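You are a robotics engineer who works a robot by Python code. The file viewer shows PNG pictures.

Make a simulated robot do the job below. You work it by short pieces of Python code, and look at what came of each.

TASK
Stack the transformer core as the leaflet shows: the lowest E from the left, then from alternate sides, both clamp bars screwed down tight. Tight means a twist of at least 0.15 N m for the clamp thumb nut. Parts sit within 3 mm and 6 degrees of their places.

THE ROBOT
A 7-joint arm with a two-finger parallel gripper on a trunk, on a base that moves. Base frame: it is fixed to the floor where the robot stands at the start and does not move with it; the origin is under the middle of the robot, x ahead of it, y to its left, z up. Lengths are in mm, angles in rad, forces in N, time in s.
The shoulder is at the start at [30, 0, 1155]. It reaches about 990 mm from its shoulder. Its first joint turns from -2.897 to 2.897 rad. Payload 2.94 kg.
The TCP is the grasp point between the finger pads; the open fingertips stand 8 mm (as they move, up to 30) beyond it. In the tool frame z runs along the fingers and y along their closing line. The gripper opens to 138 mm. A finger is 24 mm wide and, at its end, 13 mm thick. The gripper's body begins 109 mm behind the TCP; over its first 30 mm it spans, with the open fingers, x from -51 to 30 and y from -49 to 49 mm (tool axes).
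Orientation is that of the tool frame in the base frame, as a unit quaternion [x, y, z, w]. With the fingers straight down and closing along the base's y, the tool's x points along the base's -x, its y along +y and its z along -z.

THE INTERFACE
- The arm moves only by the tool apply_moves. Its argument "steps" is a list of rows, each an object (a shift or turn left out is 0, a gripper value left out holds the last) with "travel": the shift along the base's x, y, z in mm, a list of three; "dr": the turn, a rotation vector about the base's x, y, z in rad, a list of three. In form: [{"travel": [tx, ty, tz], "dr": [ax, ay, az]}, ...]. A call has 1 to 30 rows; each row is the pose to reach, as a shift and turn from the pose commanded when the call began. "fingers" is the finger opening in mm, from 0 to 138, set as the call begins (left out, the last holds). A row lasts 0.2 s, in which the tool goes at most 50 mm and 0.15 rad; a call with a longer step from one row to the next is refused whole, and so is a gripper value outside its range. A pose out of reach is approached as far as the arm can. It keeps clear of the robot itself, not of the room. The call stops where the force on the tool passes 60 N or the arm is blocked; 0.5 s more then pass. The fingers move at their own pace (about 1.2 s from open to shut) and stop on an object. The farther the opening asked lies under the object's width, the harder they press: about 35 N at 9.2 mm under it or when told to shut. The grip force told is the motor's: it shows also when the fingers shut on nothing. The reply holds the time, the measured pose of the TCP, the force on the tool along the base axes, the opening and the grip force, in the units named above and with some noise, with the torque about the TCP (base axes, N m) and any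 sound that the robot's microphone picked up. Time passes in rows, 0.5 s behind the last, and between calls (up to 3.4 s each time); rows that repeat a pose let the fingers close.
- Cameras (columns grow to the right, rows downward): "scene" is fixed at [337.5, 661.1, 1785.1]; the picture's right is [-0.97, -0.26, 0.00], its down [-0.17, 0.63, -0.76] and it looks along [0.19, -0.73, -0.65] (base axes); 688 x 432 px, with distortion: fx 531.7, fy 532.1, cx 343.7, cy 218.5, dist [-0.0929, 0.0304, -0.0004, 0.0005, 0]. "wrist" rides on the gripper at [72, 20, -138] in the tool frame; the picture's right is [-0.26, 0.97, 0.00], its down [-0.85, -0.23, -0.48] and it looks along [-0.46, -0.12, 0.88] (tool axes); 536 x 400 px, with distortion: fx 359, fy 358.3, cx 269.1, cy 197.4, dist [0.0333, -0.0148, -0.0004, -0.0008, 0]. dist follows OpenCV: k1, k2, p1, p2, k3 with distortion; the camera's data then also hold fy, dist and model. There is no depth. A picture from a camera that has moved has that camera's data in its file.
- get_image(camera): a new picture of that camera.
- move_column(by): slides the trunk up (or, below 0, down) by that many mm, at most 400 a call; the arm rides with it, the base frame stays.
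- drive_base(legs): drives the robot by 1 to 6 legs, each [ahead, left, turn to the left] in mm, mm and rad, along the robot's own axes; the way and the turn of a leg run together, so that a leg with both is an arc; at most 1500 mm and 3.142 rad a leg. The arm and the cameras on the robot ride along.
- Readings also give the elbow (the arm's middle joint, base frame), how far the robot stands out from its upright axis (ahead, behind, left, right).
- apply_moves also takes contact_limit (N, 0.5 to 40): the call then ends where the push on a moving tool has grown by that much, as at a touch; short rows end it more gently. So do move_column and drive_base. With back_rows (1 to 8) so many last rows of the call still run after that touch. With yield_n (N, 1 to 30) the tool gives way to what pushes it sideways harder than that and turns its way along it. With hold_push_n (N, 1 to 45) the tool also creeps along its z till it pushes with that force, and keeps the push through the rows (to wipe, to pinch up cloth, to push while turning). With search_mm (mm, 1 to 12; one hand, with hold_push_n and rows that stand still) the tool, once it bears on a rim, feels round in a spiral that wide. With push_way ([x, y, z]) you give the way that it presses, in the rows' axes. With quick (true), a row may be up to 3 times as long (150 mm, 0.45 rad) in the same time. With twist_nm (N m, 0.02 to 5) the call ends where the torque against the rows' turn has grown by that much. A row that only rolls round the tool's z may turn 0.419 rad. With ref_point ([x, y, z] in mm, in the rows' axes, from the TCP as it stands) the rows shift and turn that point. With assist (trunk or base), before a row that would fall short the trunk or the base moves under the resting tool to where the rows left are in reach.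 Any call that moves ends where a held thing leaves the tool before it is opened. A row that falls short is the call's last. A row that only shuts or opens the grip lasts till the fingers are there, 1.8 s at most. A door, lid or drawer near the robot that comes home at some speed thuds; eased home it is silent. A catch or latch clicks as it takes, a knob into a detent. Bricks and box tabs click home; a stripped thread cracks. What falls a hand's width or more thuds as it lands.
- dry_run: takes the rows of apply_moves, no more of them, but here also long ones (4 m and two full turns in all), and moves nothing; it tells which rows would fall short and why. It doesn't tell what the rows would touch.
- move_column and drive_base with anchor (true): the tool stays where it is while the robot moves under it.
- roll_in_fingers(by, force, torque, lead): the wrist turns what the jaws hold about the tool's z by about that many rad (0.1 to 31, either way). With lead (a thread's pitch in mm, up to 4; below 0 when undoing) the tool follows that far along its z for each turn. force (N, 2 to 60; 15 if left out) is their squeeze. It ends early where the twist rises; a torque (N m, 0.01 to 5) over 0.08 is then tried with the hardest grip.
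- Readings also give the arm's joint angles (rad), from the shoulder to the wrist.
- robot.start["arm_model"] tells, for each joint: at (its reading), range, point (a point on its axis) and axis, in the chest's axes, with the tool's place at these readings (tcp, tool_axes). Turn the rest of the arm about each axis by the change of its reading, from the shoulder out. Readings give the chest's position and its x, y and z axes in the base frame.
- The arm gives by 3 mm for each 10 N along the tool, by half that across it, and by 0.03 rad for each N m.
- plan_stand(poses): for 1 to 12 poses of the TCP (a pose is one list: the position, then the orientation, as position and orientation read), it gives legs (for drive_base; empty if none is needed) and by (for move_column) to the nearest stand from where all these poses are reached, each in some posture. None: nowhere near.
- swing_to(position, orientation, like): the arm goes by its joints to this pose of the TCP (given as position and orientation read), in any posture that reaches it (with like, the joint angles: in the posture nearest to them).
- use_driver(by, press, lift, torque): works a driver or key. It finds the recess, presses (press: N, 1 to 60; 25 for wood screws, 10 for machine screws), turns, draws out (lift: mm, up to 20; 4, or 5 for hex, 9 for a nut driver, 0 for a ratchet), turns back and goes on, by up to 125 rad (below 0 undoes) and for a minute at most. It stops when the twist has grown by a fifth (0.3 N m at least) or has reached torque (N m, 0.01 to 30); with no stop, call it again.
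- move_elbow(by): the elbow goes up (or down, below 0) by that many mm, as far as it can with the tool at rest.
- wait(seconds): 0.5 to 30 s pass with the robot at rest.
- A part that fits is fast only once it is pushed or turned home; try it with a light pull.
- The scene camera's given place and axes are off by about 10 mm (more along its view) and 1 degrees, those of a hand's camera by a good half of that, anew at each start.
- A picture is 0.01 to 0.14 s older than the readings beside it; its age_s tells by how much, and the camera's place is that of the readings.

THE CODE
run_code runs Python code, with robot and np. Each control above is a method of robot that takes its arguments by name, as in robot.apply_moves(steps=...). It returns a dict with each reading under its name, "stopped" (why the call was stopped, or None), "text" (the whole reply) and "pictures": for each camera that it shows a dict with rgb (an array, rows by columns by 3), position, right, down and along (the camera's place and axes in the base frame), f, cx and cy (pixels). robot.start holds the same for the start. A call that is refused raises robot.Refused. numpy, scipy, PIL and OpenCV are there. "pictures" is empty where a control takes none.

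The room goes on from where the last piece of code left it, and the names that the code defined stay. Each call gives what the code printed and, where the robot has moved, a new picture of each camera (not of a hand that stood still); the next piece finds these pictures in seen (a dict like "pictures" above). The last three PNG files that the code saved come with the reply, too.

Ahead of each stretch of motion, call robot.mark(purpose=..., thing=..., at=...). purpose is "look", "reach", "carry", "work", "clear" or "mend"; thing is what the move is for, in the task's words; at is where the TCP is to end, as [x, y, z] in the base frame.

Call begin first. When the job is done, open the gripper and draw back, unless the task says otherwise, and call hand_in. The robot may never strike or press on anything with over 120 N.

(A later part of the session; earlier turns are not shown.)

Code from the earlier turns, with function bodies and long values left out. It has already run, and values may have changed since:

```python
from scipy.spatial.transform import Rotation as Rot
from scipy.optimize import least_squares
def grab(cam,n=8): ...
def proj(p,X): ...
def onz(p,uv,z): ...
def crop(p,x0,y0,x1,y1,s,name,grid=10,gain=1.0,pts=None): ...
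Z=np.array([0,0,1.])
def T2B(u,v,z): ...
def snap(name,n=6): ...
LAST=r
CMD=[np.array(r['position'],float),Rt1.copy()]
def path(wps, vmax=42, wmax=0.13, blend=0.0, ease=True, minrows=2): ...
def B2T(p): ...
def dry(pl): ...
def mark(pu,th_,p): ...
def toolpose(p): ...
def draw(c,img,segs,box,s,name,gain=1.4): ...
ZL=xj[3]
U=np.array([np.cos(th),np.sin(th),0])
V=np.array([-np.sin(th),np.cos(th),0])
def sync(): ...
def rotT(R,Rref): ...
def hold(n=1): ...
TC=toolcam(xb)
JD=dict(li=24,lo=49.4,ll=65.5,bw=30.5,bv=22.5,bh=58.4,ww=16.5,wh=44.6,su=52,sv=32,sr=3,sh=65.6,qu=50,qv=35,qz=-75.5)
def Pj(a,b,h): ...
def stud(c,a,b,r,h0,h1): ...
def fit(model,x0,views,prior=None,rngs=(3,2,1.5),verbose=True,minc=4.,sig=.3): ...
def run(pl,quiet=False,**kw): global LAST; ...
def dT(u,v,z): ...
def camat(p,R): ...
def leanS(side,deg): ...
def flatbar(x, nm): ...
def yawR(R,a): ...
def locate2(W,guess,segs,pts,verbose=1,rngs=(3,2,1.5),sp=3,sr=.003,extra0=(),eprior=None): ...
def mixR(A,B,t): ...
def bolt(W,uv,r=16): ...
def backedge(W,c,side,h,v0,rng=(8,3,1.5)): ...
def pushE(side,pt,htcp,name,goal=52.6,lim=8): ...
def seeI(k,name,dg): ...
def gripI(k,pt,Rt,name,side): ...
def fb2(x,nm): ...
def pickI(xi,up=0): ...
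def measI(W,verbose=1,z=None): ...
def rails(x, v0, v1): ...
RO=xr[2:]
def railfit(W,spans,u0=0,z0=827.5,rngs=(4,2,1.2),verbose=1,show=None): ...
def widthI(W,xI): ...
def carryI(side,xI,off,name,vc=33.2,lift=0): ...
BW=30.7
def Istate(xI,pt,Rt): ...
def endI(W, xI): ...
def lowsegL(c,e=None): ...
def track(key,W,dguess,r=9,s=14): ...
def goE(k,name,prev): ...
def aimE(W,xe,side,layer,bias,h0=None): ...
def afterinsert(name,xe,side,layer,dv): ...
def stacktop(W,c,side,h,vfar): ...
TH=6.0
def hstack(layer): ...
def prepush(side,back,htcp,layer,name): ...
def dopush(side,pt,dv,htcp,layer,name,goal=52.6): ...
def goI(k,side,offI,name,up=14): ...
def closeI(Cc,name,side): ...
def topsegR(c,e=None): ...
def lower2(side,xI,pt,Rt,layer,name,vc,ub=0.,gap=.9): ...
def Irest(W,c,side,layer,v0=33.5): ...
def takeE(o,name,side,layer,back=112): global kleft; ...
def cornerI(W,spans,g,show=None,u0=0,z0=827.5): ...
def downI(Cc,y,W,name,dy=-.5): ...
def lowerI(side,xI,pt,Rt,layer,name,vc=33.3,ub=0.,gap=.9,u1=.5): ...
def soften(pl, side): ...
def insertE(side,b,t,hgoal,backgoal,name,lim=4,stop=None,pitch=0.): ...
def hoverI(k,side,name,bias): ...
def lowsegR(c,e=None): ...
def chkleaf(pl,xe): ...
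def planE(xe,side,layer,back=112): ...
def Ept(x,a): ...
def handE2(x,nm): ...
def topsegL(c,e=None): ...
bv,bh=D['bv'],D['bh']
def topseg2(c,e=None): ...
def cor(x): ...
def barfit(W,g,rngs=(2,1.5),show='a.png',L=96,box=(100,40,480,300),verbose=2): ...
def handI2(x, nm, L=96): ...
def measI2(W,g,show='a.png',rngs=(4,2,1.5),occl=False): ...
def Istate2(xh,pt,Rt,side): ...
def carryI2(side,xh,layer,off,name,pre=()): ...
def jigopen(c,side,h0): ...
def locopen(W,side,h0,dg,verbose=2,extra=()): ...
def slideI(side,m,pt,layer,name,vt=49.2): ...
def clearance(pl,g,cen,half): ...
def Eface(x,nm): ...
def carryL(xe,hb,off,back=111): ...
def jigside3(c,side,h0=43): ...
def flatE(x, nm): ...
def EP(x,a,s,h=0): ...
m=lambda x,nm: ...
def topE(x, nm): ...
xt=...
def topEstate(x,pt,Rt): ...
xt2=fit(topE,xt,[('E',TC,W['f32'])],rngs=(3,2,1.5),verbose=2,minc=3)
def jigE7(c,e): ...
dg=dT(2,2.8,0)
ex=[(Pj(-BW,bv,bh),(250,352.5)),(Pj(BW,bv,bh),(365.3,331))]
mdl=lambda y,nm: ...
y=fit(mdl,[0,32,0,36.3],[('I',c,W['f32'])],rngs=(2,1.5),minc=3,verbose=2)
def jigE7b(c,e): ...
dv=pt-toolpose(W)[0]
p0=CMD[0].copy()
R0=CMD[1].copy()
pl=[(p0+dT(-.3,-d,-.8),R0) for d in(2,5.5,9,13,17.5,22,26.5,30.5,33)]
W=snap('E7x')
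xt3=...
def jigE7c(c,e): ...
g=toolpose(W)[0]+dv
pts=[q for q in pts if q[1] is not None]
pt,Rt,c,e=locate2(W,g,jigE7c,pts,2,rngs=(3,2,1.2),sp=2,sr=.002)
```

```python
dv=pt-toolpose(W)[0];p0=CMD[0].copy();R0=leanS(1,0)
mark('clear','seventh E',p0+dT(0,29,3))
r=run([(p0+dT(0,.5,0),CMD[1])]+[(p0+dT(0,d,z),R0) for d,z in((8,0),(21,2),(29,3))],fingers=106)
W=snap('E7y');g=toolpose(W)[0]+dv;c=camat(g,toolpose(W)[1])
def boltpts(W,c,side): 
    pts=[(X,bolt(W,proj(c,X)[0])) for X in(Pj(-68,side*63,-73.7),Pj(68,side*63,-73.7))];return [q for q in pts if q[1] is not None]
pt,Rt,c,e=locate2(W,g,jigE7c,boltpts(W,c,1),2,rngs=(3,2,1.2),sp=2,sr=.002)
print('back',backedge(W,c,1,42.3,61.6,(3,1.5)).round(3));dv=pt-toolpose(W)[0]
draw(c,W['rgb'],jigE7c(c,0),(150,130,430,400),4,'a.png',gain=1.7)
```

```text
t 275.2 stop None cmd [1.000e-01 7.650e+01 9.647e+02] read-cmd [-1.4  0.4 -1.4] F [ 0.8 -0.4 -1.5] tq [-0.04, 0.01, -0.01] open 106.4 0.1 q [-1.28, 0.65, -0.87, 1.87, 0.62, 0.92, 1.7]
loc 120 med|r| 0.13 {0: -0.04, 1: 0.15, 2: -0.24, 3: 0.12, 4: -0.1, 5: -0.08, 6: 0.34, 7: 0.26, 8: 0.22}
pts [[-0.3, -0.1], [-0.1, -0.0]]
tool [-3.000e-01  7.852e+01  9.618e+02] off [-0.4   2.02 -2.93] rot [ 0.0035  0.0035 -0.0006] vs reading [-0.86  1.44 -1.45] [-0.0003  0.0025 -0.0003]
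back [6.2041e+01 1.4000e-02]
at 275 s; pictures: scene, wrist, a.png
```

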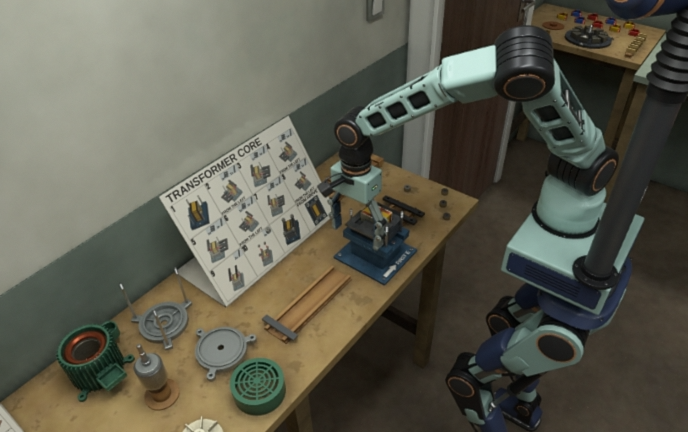

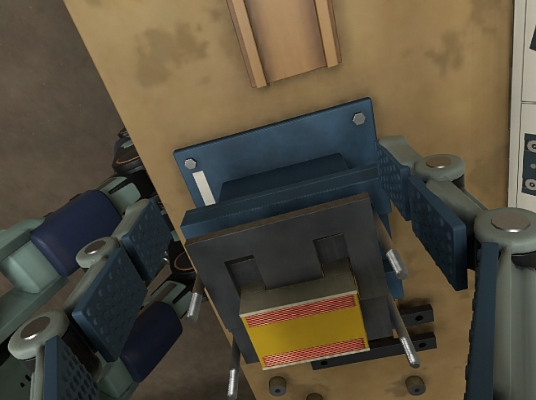

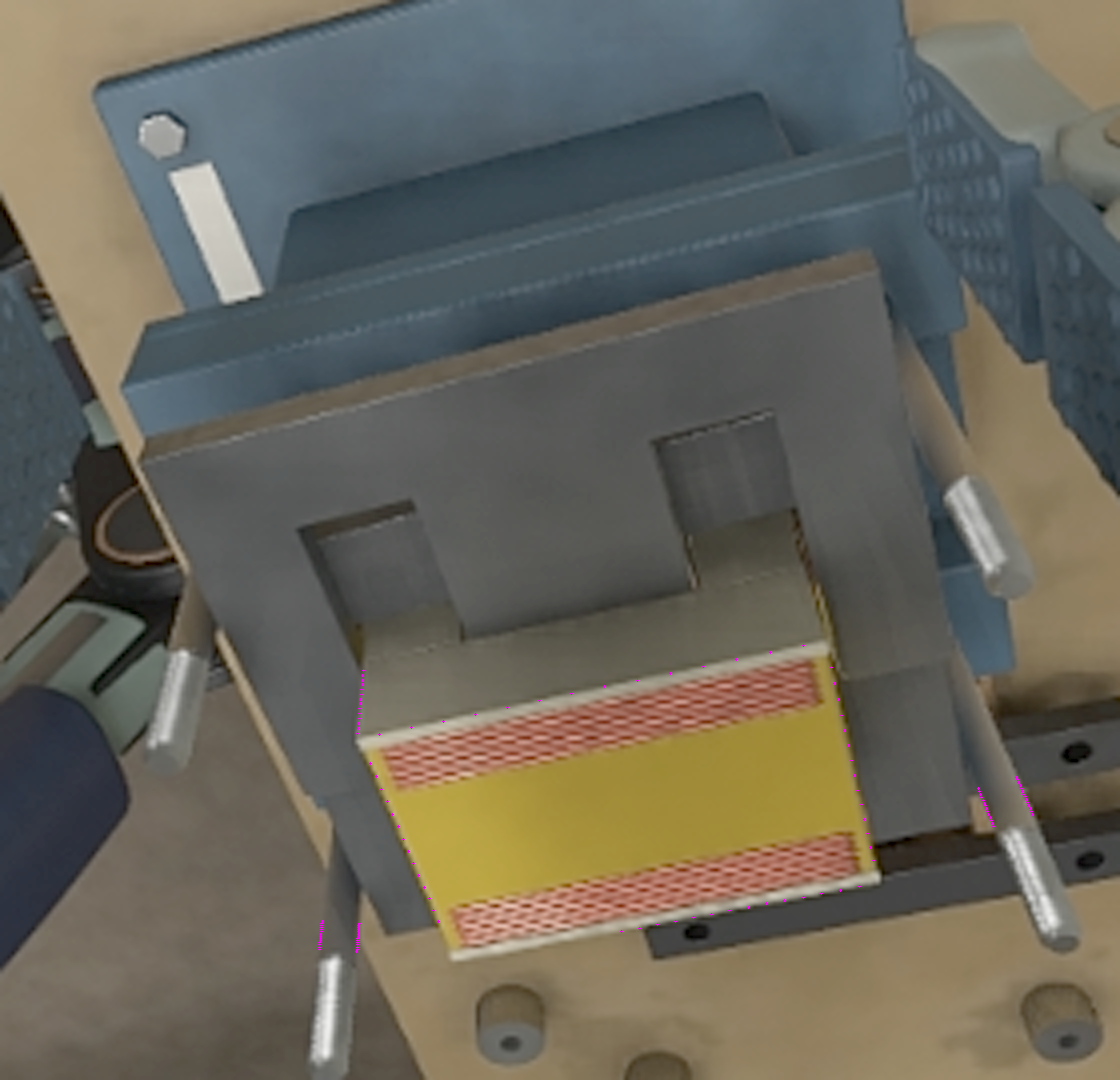

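```python
p0=CMD[0].copy();R0=CMD[1].copy()
mark('work','seventh E',p0+dT(0,-26.6,1))
r=run([(p0+dT(.3,-d,1),R0) for d in(0,.5,2,6,10.7,15.4,20,24,26.6)],fingers=62,contact_limit=8)
W=snap('E7z');g=toolpose(W)[0]+dv;c=camat(g,toolpose(W)[1])
sgf=lambda c,e:jigE7c(c,e)[:5]+jigE7c(c,e)[7:]
pt,Rt,c,e=locate2(W,g,sgf,boltpts(W,c,1),2,rngs=(3,2,1.2),sp=2,sr=.002)
print('back',backedge(W,c,1,42.3,40,(3,1.5)).round(3))
draw(c,W['rgb'],[(Pj(-17,40,h),Pj(17,40,h)) for h in(0,42.3)]+sgf(c,0),(140,120,430,400),4,'a.png',gain=1.8)
```

```text
t 277.5 stop None cmd [4.000e-01 4.990e+01 9.657e+02] read-cmd [-1.9  0.6 -0.2] F [0.8 0.1 0.1] tq [0.06, -0.04, 0.01] open 62.0 0.1 q [-1.25, 0.61, -0.88, 1.92, 0.61, 0.9, 1.65]
loc 120 med|r| 0.26 {0: -0.06, 1: 0.39, 2: -0.31, 3: 0.61, 4: -0.26, 5: 0.87, 6: 0.32}
pts [[-0.2, -0.1], [-0.1, -0.0]]
tool [2.000e-02 5.293e+01 9.640e+02] off [-0.38  3.03 -1.73] rot [ 0.0052  0.003  -0.001 ] vs reading [ 0.74  1.04 -1.5 ] [-0.0008  0.0013  0.0003]
back [40.452  0.   ]
at 278 s; pictures: scene, wrist, a.png
```

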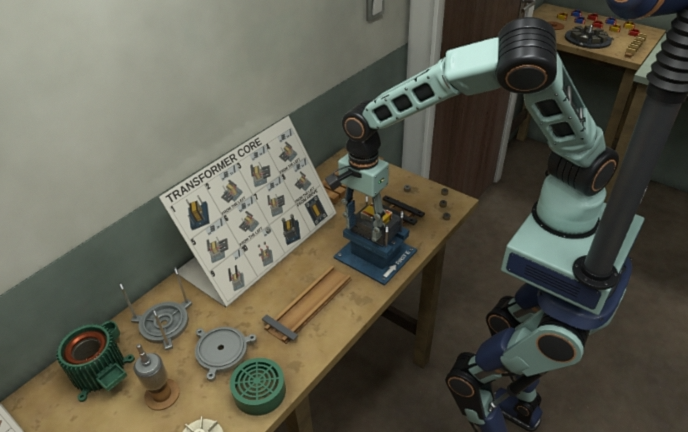

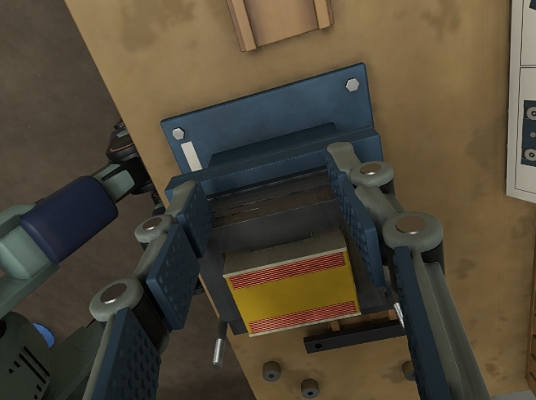

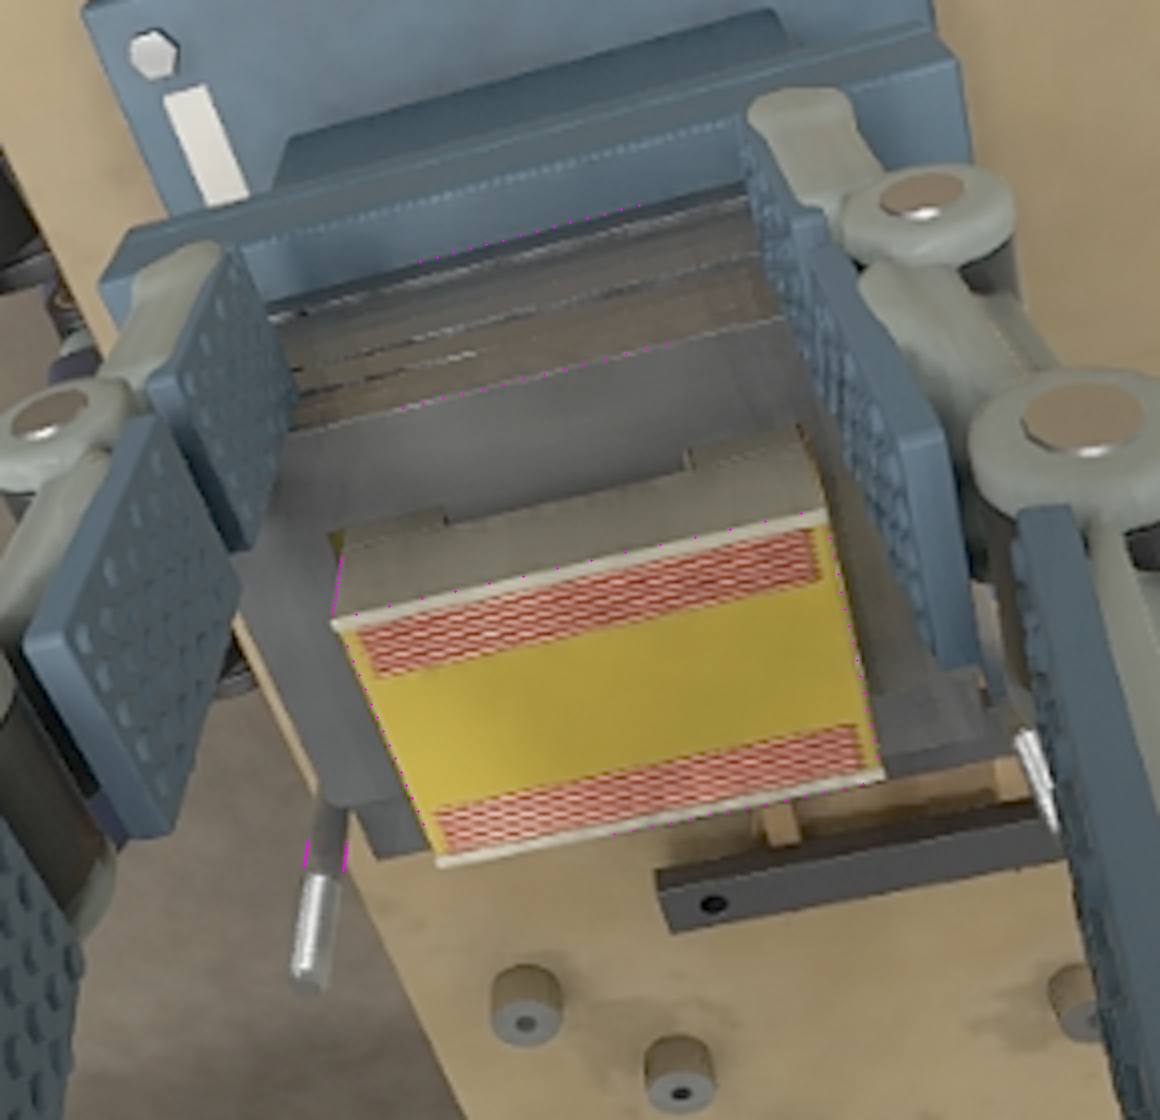

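```python
RL=leanS(1,0);R0=CMD[1].copy();off=dT(-.5,1.5,-.5)
tgt=T2B(29.6,326.5-14,833.5+30)-off
pl=path([(T2B(3,80,964),R0),(T2B(18,215,925),RL),(tgt+dT(0,-3,16),RL),(tgt,RL)],blend=1);dry(pl)
mark('reach','seventh I',tgt);run(pl,fingers=104)
W=snap('I7a');p,R=toolpose(W)
xh=measI2(W,[14,-.3,30,0,0,16.05],rngs=(8,4,2,1.5),show=None)
draw(TC,W['rgb'],handI2(xh,0),(120,60,420,260),4,'a.png',gain=1.4)
```

```text
every row is in reach
t 279.8 stop None cmd [ 30.1 311.  864. ] read-cmd [-0.8  1.4  0.4] F [-0.2  0.1  0.3] tq [0.03, -0.01, -0.02] open 103.9 0.1 q [-1.2, 1.21, -0.72, 1.0, 0.74, 1.16, 2.13]
I 145 med|r| 0.11 {0: 0.02, 1: -0.02, 2: 0.03, 3: -0.03}
[ 1.3061e+01 -3.5500e-01  2.8174e+01 -2.0000e-03  1.0000e-02  1.6018e+01]
at 280 s; pictures: scene, wrist, a.png
```

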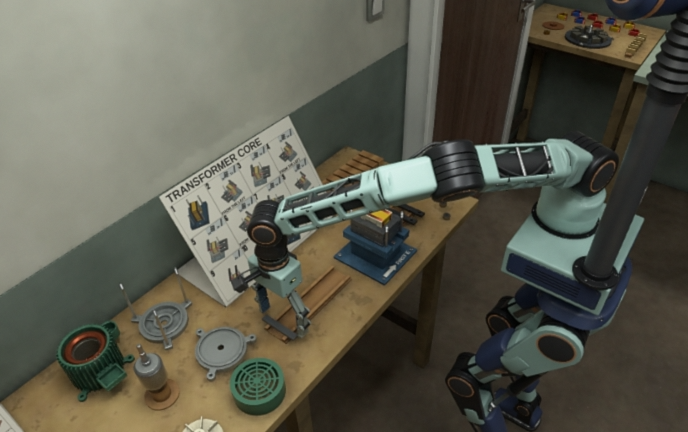

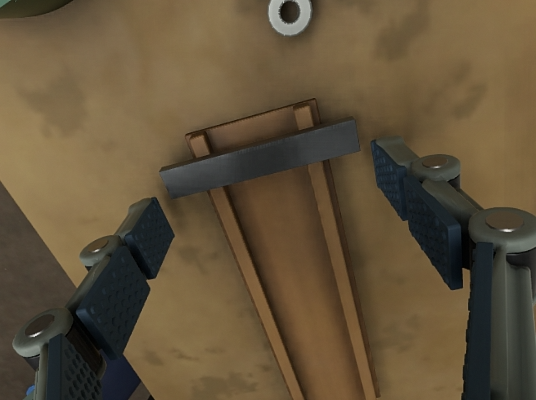

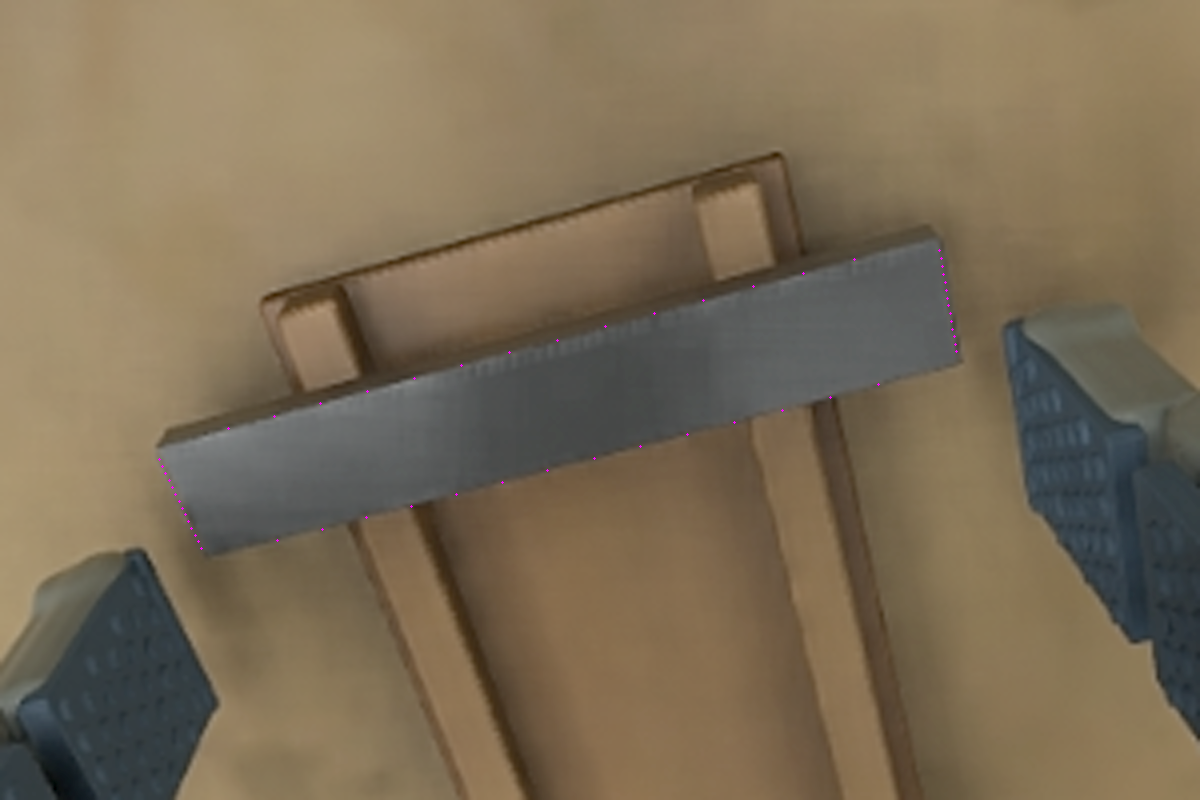

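```python
LN=.14;Rr=Rot.from_rotvec(LN*U).as_matrix();Xc=p+R@xh[:3];d=Xc-Rr@R@np.array([14,-.3,15.5])-p;print(np.round([d@U,d@V,d[2]],2))
p0=CMD[0].copy();R0=CMD[1].copy()
mark('reach','seventh I',p0+d)
r=run([(p0+d*f,mixR(R0,Rr@R0,g)) for f,g in((.25,.35),(.6,.75),(.87,1),(1,1))],contact_limit=4)
def measI3(W,g,pitch,show='a.png',rngs=(4,2,1.5),box=(120,60,420,260)):
    def m(x,nm):
        s=handI2(x,nm);return [s[0][:2]+(.12,.85),s[1],s[2][:2]+(.45,.95),s[3][:2]+(.45,.95)]
    x=fit(m,g,[('I',TC,W['f32'])],prior=lambda x:np.r_[(x[4]-pitch)/.01,(x[5]-16.05)/.1],rngs=rngs,verbose=2,minc=3);print(x.round(3))
    if show: draw(TC,W['rgb'],m(x,0),box,4,show,gain=1.6)
    return x
W=snap('I7b');xh=measI3(W,[14,-.3,15.5,0,-LN,16.05],-LN)
```

```text
[ -0.05  -2.91 -14.79]
t 280.9 stop None cmd [ 30.  308.1 849.2] read-cmd [-0.5  1.2 -1. ] F [-0.3 -0.  -1. ] tq [-0.01, 0.04, -0.01] open 103.9 0.2 q [-1.18, 1.14, -0.64, 1.2, 0.84, 0.96, 1.96]
I 142 med|r| 0.16 {0: 0.24, 1: -0.02, 2: 0.03, 3: -0.04}
[ 1.3651e+01 -1.0000e+00  1.5607e+01  1.0000e-03 -1.3500e-01  1.5944e+01]
at 281 s; pictures: scene, wrist, a.png
```

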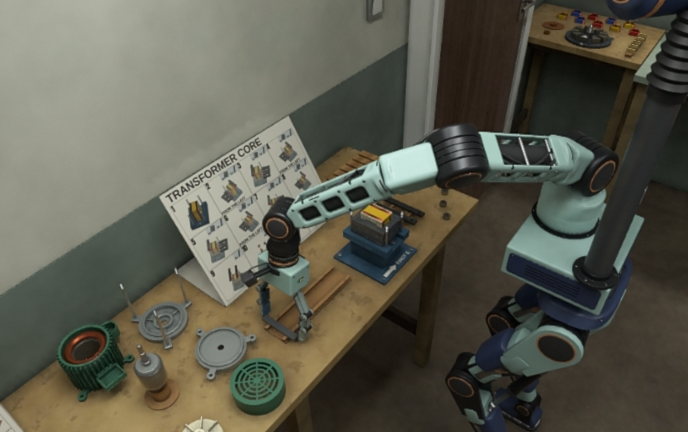

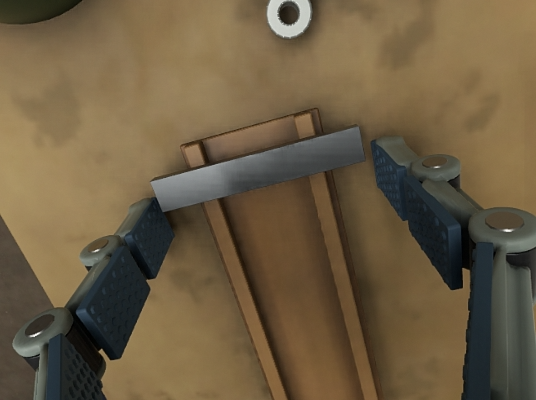

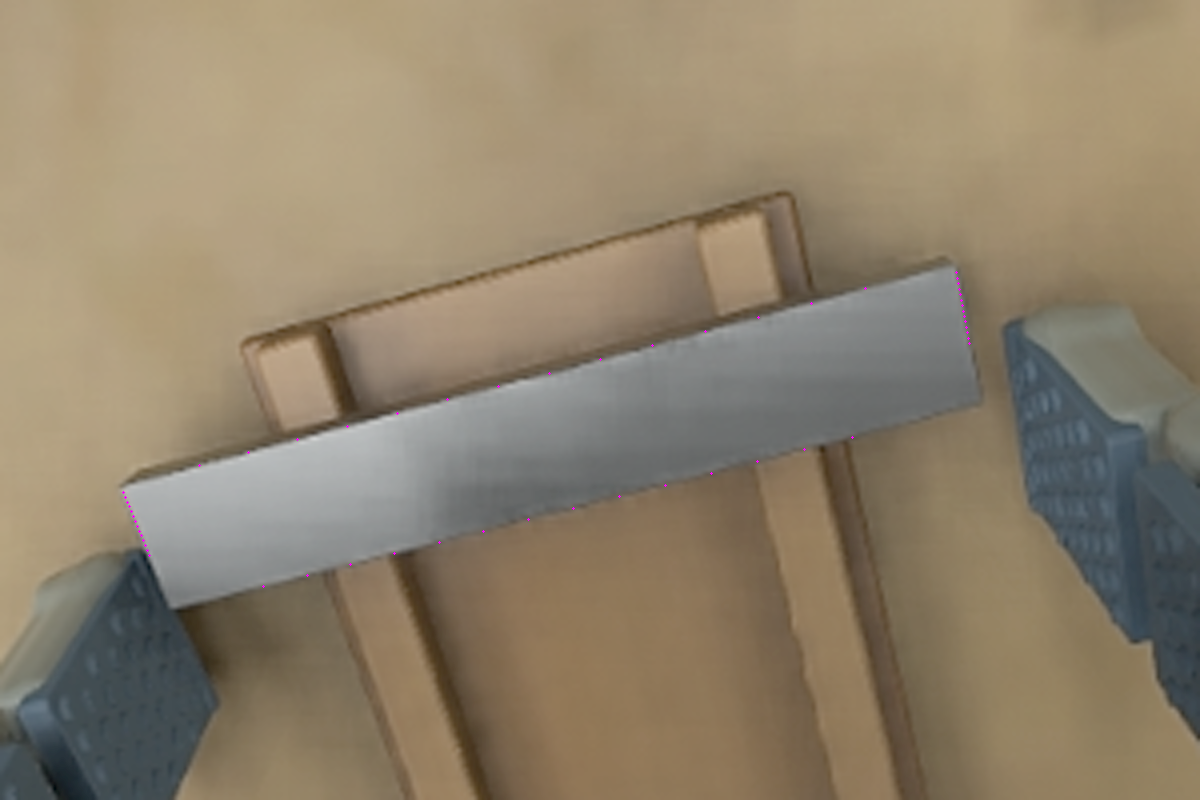

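```python
Rg=Rot.from_rotvec(LN*U).as_matrix()@leanS(-1,0)@Rot.from_rotvec([0,0,np.pi]).as_matrix()
print(rotT(Rg,CMD[1]))
mark('carry','seventh I',T2B(0,-52,ZL+58))
run(hold(1),fingers=82);assert 94<LAST['opening']<97
W=snap('I7c',4);xh=measI3(W,xh*[1,0,1,1,1,1],-LN,show=None)
assert abs(xh[3])<.02
Rg=Rot.from_rotvec(LN*U).as_matrix()@RL;off=dT(.5,1.0,-1.5)
tgt=T2B(0,-55,ZL+38.4+TH)-Rg@xh[:3]-off;tt=B2T(tgt);print(tt)
t0=B2T(CMD[0])
pl=path([(T2B(t0[0],t0[1],t0[2]+14),CMD[1]),(T2B(24,262,910),Rg),(T2B(10,140,988),Rg),(T2B(2,40,1008),Rg),(T2B(0,-52,1005),Rg),(T2B(tt[0],tt[1]-13,985),Rg),(tgt+dT(0,-12,2),Rg)],blend=1,vmax=24)
pl+=[(tgt+dT(0,-d,0),Rg) for d in(8.5,3.5,0)];print(len(pl))
g=np.array([[x,y,z] for x in(-14,14) for y in(-62,-48,48,62) for z in(0,27)]+[[x,y,22] for x in(6,22) for y in(-48,0,48)])
print(clearance(pl,g,[0,0,900],[55,35,67]));dry(pl)
r=run(pl);W=snap('I7d');xh2=measI3(W,xh,-LN,show=None,rngs=(2,1.5))
c=camat(toolpose(W)[0]+dT(.5,1.5,-1),toolpose(W)[1])
pp=[Pj(a,-63,-73.7) for a in(-68,68)]+[Pj(a,b,65.45) for a in(-52,52) for b in(-32,32)]+[Pj(a,b,bh) for a in(-BW,BW) for b in(-bv,bv)]
crop(W,80,0,440,270,3,'a.png',pts=proj(c,pp),gain=1.6)
```

```text
[-0.  0. -0.]
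t 281.7 stop None cmd [ 30.  308.1 849.2] read-cmd [-0.5  1.1 -1. ] F [-1.   0.1  0.9] tq [-0.01, 0.02, 0.02] open 95.8 34.9 q [-1.18, 1.14, -0.64, 1.2, 0.84, 0.96, 1.96]
['mean force: [0.03, -0.07, 0.24]']
I 143 med|r| 0.13 {0: 0.16, 1: -0.02, 2: 0.1, 3: -0.05}
[ 1.3913e+01 -3.2500e-01  1.5202e+01  1.0000e-03 -1.3500e-01  1.5941e+01]
[-1.74546319e-01 -7.18980014e+01  9.59942158e+02]
25
[259.0, 253.0, 234.0, 213.0, 195.0, 176.0, 157.0, 137.0, 117.0, 97.0, 77.0, 55.0, 33.0, 14.0, 12.0, 12.0, 11.0, 14.0, 16.0, 25.0, 25.0, 24.0, 21.0, 16.0, 12.0]
every row is in reach
t 283.6 stop stopped in row 8: the held thing left the tool; the commanded pose is now the measured one cmd [ 18.2 223.7 940.9] read-cmd [-1.8  2.6 -1.7] F [-0.1 -0.4  1.1] tq [0.03, -0.04, 0.02] open 82.0 0.0 q [-1.23, 0.84, -0.72, 1.54, 0.78, 0.96, 1.82]
['stopped in row 8: the held thing left the tool; the commanded pose is now the measured one']
I 10 med|r| 0.14 {0: 0.04, 1: -0.02, 2: -0.68}
[ 1.634e+01  1.473e+00  9.409e+00 -1.500e-02 -1.400e-01  1.605e+01]
at 284 s; pictures: scene, wrist, a.png
```

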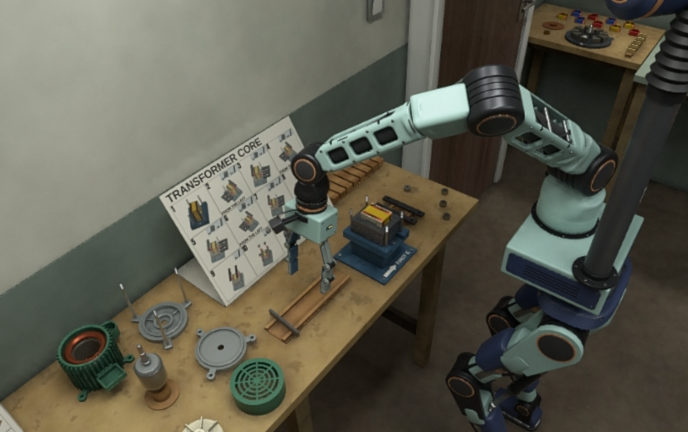

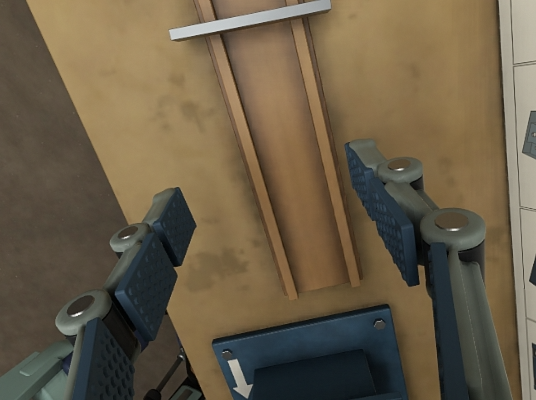

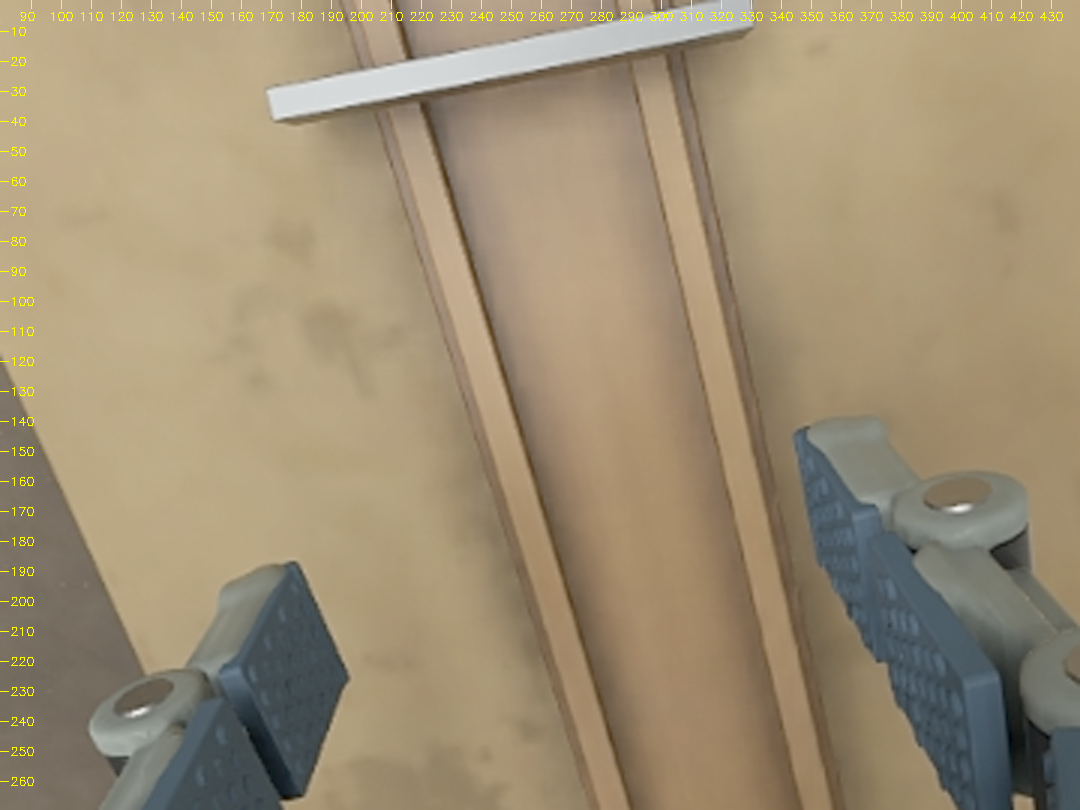

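```python
W=snap('I7m');p,R=toolpose(W);c=camat(p,R)
m=lambda x,nm:rails(np.r_[x,RO],150,270)
xr=fit(m,[0,0,827.5],[('r',c,W['f32'])],rngs=(5,2,1.2),prior=lambda x:np.r_[x[1]/.01]);print('rails',xr.round(3),'tool',B2T(p).round(2))
zt=xr[2]+16
for uv in[(168.7,29.7),(170.7,40),(329.5,9.3)]: print(B2T(onz(c,uv,zt)).round(1))
a,b=B2T(onz(c,(170.7,40),zt)).ravel(),B2T(onz(c,(329.5,9.3),zt)).ravel();yw=np.arctan2(b[1]-a[1],b[0]-a[0]);cen=(a+b)/2+3*np.array([-np.sin(yw),np.cos(yw),0]);print(cen,yw,np.linalg.norm(b-a))
S=grab('scene',10);crop(S,250,260,360,350,9,'a.png',gain=1.3)
crop(W,150,0,350,70,6,'b.png',gain=1.0)
```

```text
r 256 med|r| 0.1 
rails [2.14000e-01 0.00000e+00 8.30147e+02] tool [ 17.97 225.25 939.06]
[[-19.2 317.3 846.1]]
[[-20.1 311.7 846.1]]
[[ 74.8 302.4 846.1]]
[ 27.6240431  310.06570027 846.1468382 ] -0.09779028523580965 95.33207784383794
at 284 s; pictures: a.png, b.png
```

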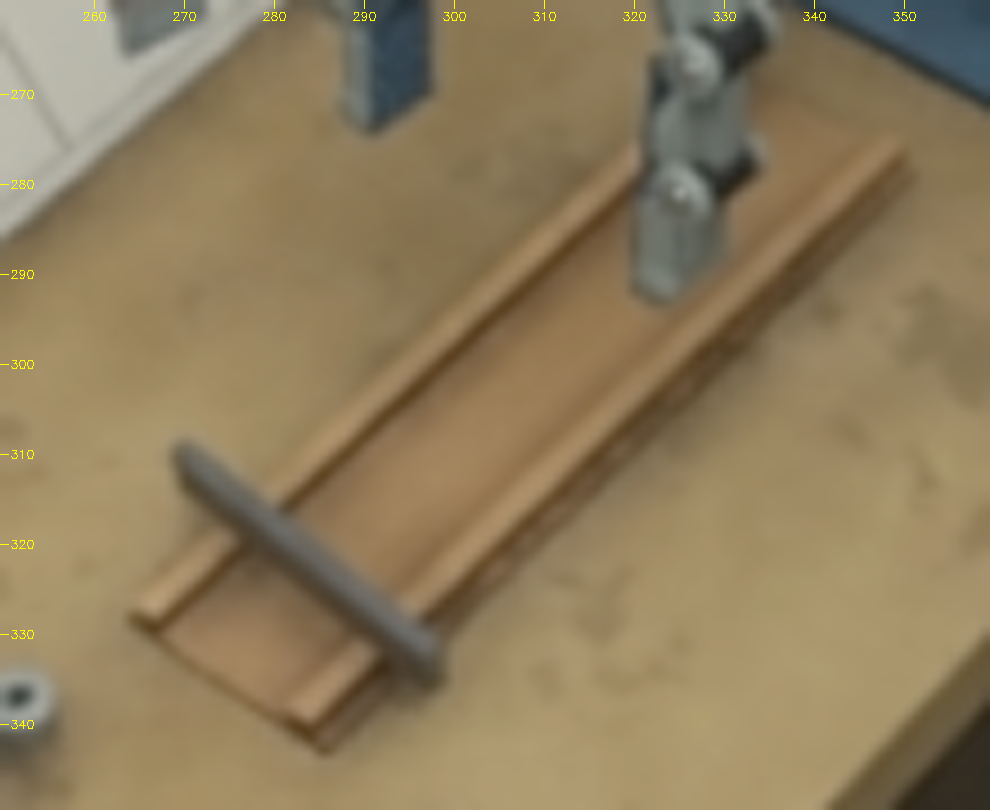

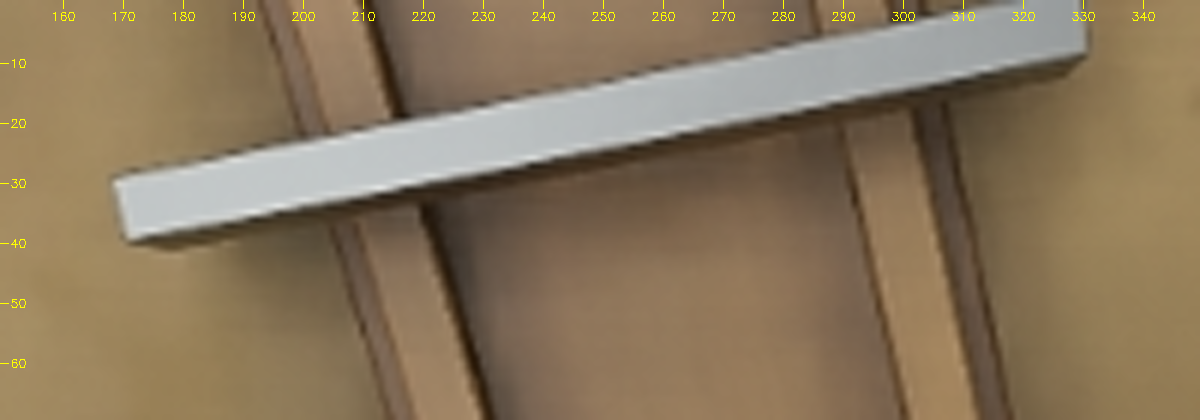

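```python
sync();Rg=yawR(Rot.from_rotvec(LN*U).as_matrix()@RL,-.07)
a=T2B(26.5,284,867.5);e=T2B(27.4,297.5,867.5)
mark('mend','seventh I',e)
pl=path([(T2B(23,262,890),Rg),(a,Rg)],blend=1,vmax=30)
pl+=[(a+(e-a)*f,Rg) for f in(.3,.55,.8,1)]
r=run(pl,fingers=62)
W=snap('I7n');p,R=toolpose(W)
```

```text
t 285.7 stop None cmd [ 27.4 297.5 867.5] read-cmd [-0.7 -1.1  1.4] F [1.1 0.2 0.7] tq [-0.04, 0.02, 0.0] open 62.1 0.0 q [-1.2, 1.08, -0.66, 1.27, 0.83, 0.96, 2.01]
at 286 s; pictures: scene, wrist
```

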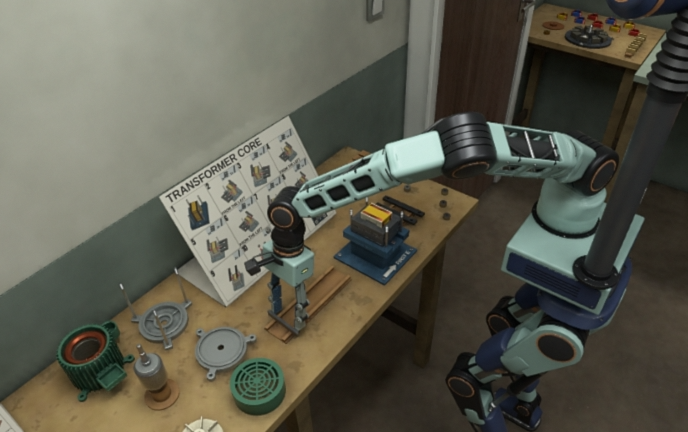

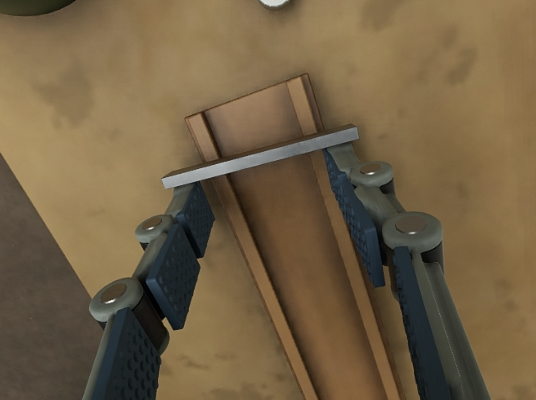

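```python
c=camat(p,R)
mdl=lambda x,nm:[s[:2]+t for s,t in zip(flatbar(np.r_[x[:4],96,x[4]],0),[(.2,.75),(.05,.95),(.2,.8),(.2,.8)])]
uvs=np.array([(162,178),(355.3,124.7),(358.5,137),(164.5,189)])
def cor2(x): 
    s=flatbar(np.r_[x,96,6],0);return np.array([s[1][0],s[1][1],s[0][1],s[0][0]])
o_=least_squares(lambda x:(proj(c,cor2(x))-uvs).ravel(),[28,316,844,-.07],x_scale='jac');print(o_.x,o_.fun.round(1))
x=fit(mdl,np.r_[o_.x,6],[('I',c,W['f32'])],rngs=(2,1.5),verbose=2,minc=3);o=R.T@(T2B(*x[:3])-p);print(x.round(3),o.round(2),B2T(p).round(2))
xr=fit(lambda x,nm:rails(np.r_[x,RO],200,270),[0,0,828.5],[('r',c,W['f32'])],rngs=(5,2,1.2),prior=lambda x:np.r_[x[1]/.01]);print('rails',xr.round(3))
draw(c,W['rgb'],mdl(x,0),(140,90,400,240),5,'a.png',gain=1.5)
```

```text
[ 2.60527454e+01  3.15491214e+02  8.43481310e+02 -5.91906813e-02] [-1.  -0.1  0.3 -0.1 -0.4  0.2  1.1  0.1]
I 119 med|r| 0.07 {0: -0.02, 1: -0.0, 2: 0.0, 3: -0.0}
[ 2.60830e+01  3.15289e+02  8.44003e+02 -6.60000e-02  5.72400e+00] [14.95 -0.07 26.56] [ 24.98 296.84 868.24]
r 165 med|r| 0.13 
rails [-1.70600e+00  1.00000e-03  8.28556e+02]
at 286 s; pictures: a.png
```

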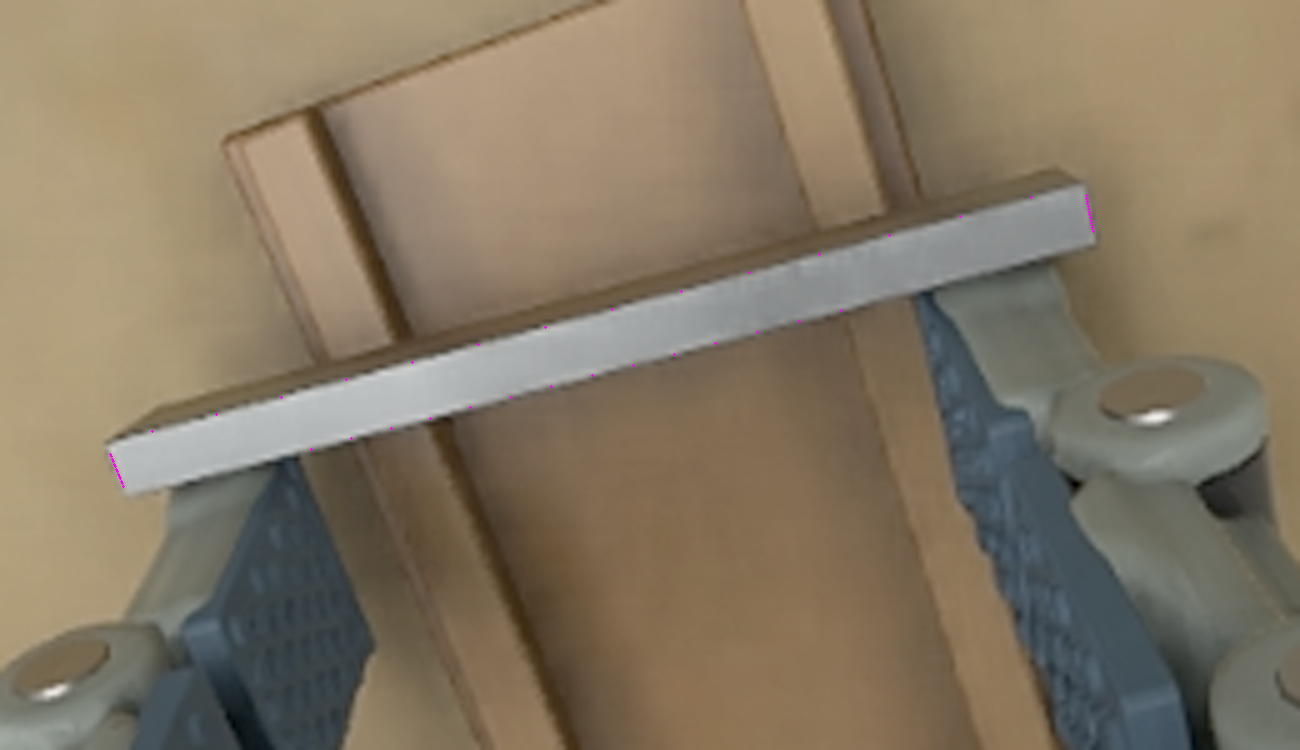

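```python
p0=CMD[0].copy();R0=CMD[1].copy()
mark('mend','seventh I',p0+dT(.6,9,6))
r=run([(p0+dT(.066*d,d,z),R0) for d,z in((1.5,1.8),(4,3.6),(6.5,5),(9,6))])
W=snap('I7o');p,R=toolpose(W)
```

```text
t 286.9 stop None cmd [ 28.  306.5 873.5] read-cmd [-0.9  0.6  0.2] F [ 1.2 -0.2  0.7] tq [-0.01, 0.02, 0.02] open 62.1 0.0 q [-1.2, 1.09, -0.66, 1.23, 0.83, 0.98, 2.04]
at 287 s; pictures: scene, wrist
```

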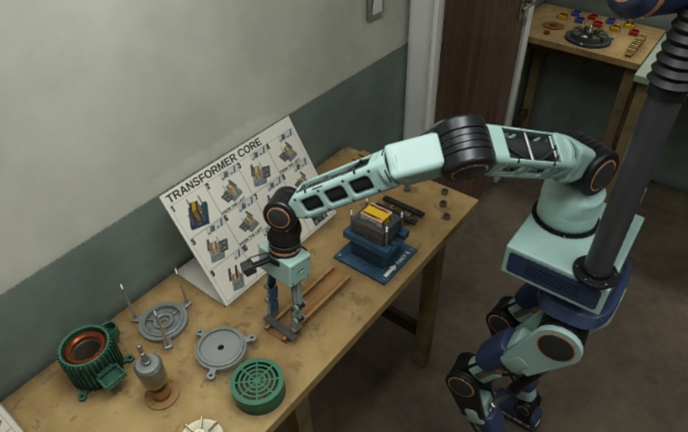

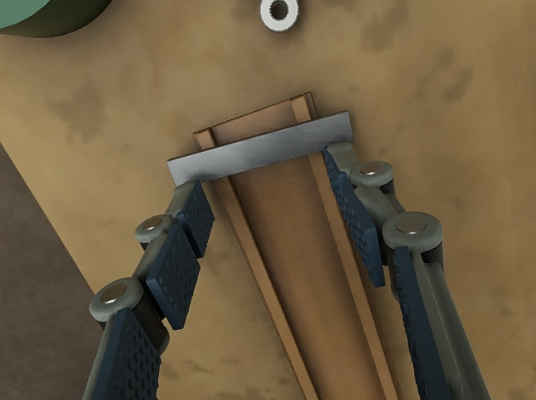

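```python
c=camat(p,R)
mdl=lambda x,nm:[s[:2]+t for s,t in zip(flatbar(np.r_[x[:4],96,x[4]],0),[(.2,.75),(.05,.95),(.3,.9),(.3,.9)])]
uvs=np.array([(167.5,160),(348,111.5),(353,140),(177,186)])
def cor2(x): 
    s=flatbar(np.r_[x,96,16],0);return np.array([s[1][0],s[1][1],s[0][1],s[0][0]])
o_=least_squares(lambda x:(proj(c,cor2(x))-uvs).ravel(),[28,326,834,-.07],x_scale='jac');print(o_.x,o_.fun.round(1))
x=fit(mdl,np.r_[o_.x,16],[('I',c,W['f32'])],rngs=(2,1.5),verbose=2,minc=3);o=R.T@(T2B(*x[:3])-p);print(x.round(3),o.round(2),B2T(p).round(2),rotT(R,RL))
assert abs(x[2]-834)<2.5 and abs(x[4]-16)<.6
dy=x[3]-rotT(R,Rot.from_rotvec(LN*U).as_matrix()@RL)[2];Rn=yawR(R,dy);d=T2B(*x[:3])-Rn@np.array([13.2,-.3,15.3])-p;print(np.round([d@U,d@V,d[2]],2),dy)
p0=CMD[0].copy();R0=yawR(CMD[1],dy);dh=d-Z*d[2]
mark('mend','seventh I',p0+d)
r=run([(p0+dh*a+Z*d[2]*f,R0) for a,f in((.4,.0),(.8,.1),(1,.3),(1,.6),(1,.86),(1,1))],fingers=105,contact_limit=4)
W=snap('I7p');xh=measI3(W,[13.2,-.3,15.3,0,-LN,16.05],-LN)
```

```text
[ 2.92662358e+01  3.25463179e+02  8.32343499e+02 -6.71129512e-02] [-0.4 -1.  -0.6 -1.1  0.3  1.3  0.8  0.8]
I 121 med|r| 0.07 {0: -0.0, 1: 0.01, 2: -0.0, 3: -0.03}
[ 2.90640e+01  3.25385e+02  8.34008e+02 -5.80000e-02  1.56290e+01] [12.75 -0.27 42.06] [ 28.2  306.95 873.89] [ 0.1391 -0.0026 -0.066 ]
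[  0.31   3.25 -26.56] 0.007660453567902084
t 288.7 stop None cmd [ 28.3 309.8 846.9] read-cmd [0.4 1.4 2.1] F [-0.4 -0.3  0.2] tq [-0.01, -0.02, -0.02] open 105.4 0.0 q [-1.2, 1.15, -0.66, 1.2, 0.87, 0.96, 2.03]
I 141 med|r| 0.1 {0: 0.09, 1: -0.02, 2: 0.17, 3: -0.04}
[ 1.1414e+01 -9.9600e-01  1.4819e+01 -5.0000e-03 -1.3600e-01  1.5960e+01]
at 289 s; pictures: scene, wrist, a.png
```

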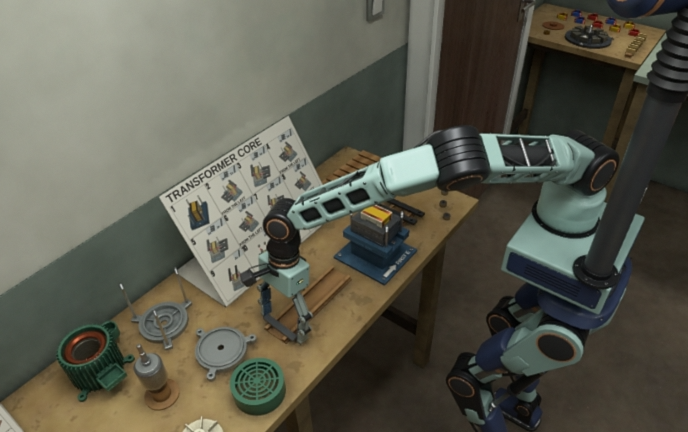

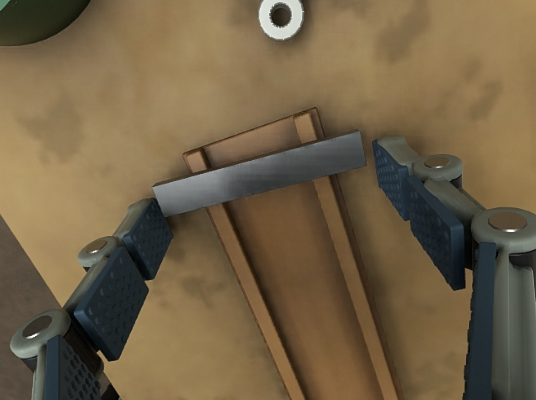

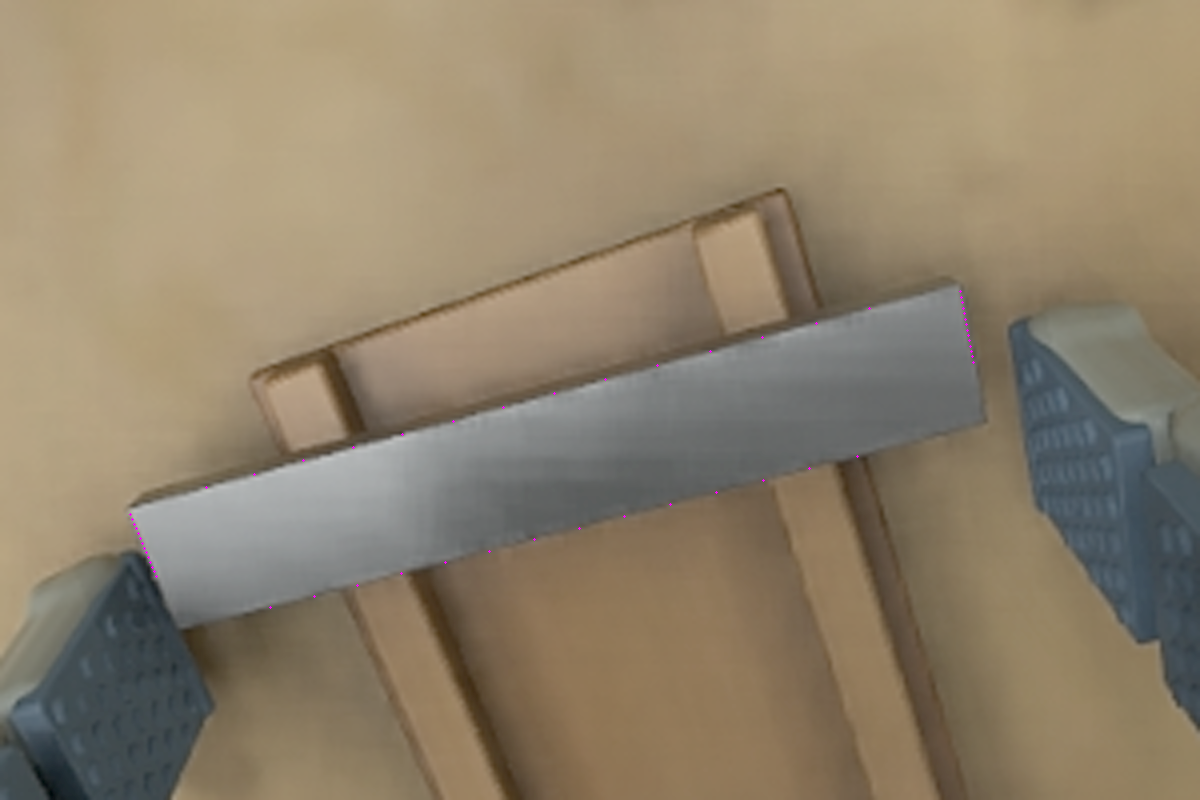

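```python
run([(CMD[0]+dT(-.6,-1.6,0),CMD[1])],quiet=True)
mark('carry','seventh I',T2B(0,-52,ZL+58))
run(hold(1),fingers=84);assert 94<LAST['opening']<97
W=snap('I7q',4);xh=measI3(W,[13,-.3,15,0,-LN,16.05],-LN,show=None)
r=run([(CMD[0]+z*Z,CMD[1]) for z in(2,6,10)])
W=snap('I7r');xh2=measI3(W,xh,-LN)
```

```text
t 290.0 stop None cmd [ 27.7 308.2 846.9] read-cmd [-0.6  0.2  1.2] F [ 0.3 -0.5  0.2] tq [-0.04, -0.02, -0.04] open 95.5 34.5 q [-1.2, 1.14, -0.66, 1.21, 0.86, 0.96, 2.01]
['mean force: [-0.08, -0.27, -0.09]']
I 143 med|r| 0.12 {0: 0.17, 1: -0.04, 2: 0.09, 3: -0.04}
[ 1.4100e+01 -3.2500e-01  1.5161e+01  2.0000e-03 -1.3400e-01  1.5922e+01]
t 291.0 stop None cmd [ 27.7 308.2 856.9] read-cmd [-0.3  2.   1.8] F [0.1 0.4 0. ] tq [0.01, 0.01, 0.01] open 95.5 34.4 q [-1.2, 1.12, -0.67, 1.21, 0.86, 0.97, 2.02]
I 143 med|r| 0.13 {0: 0.22, 1: -0.04, 2: 0.15, 3: -0.08}
[ 1.4047e+01 -3.3400e-01  1.5278e+01  2.0000e-03 -1.3300e-01  1.5907e+01]
at 291 s; pictures: scene, wrist, a.png
```

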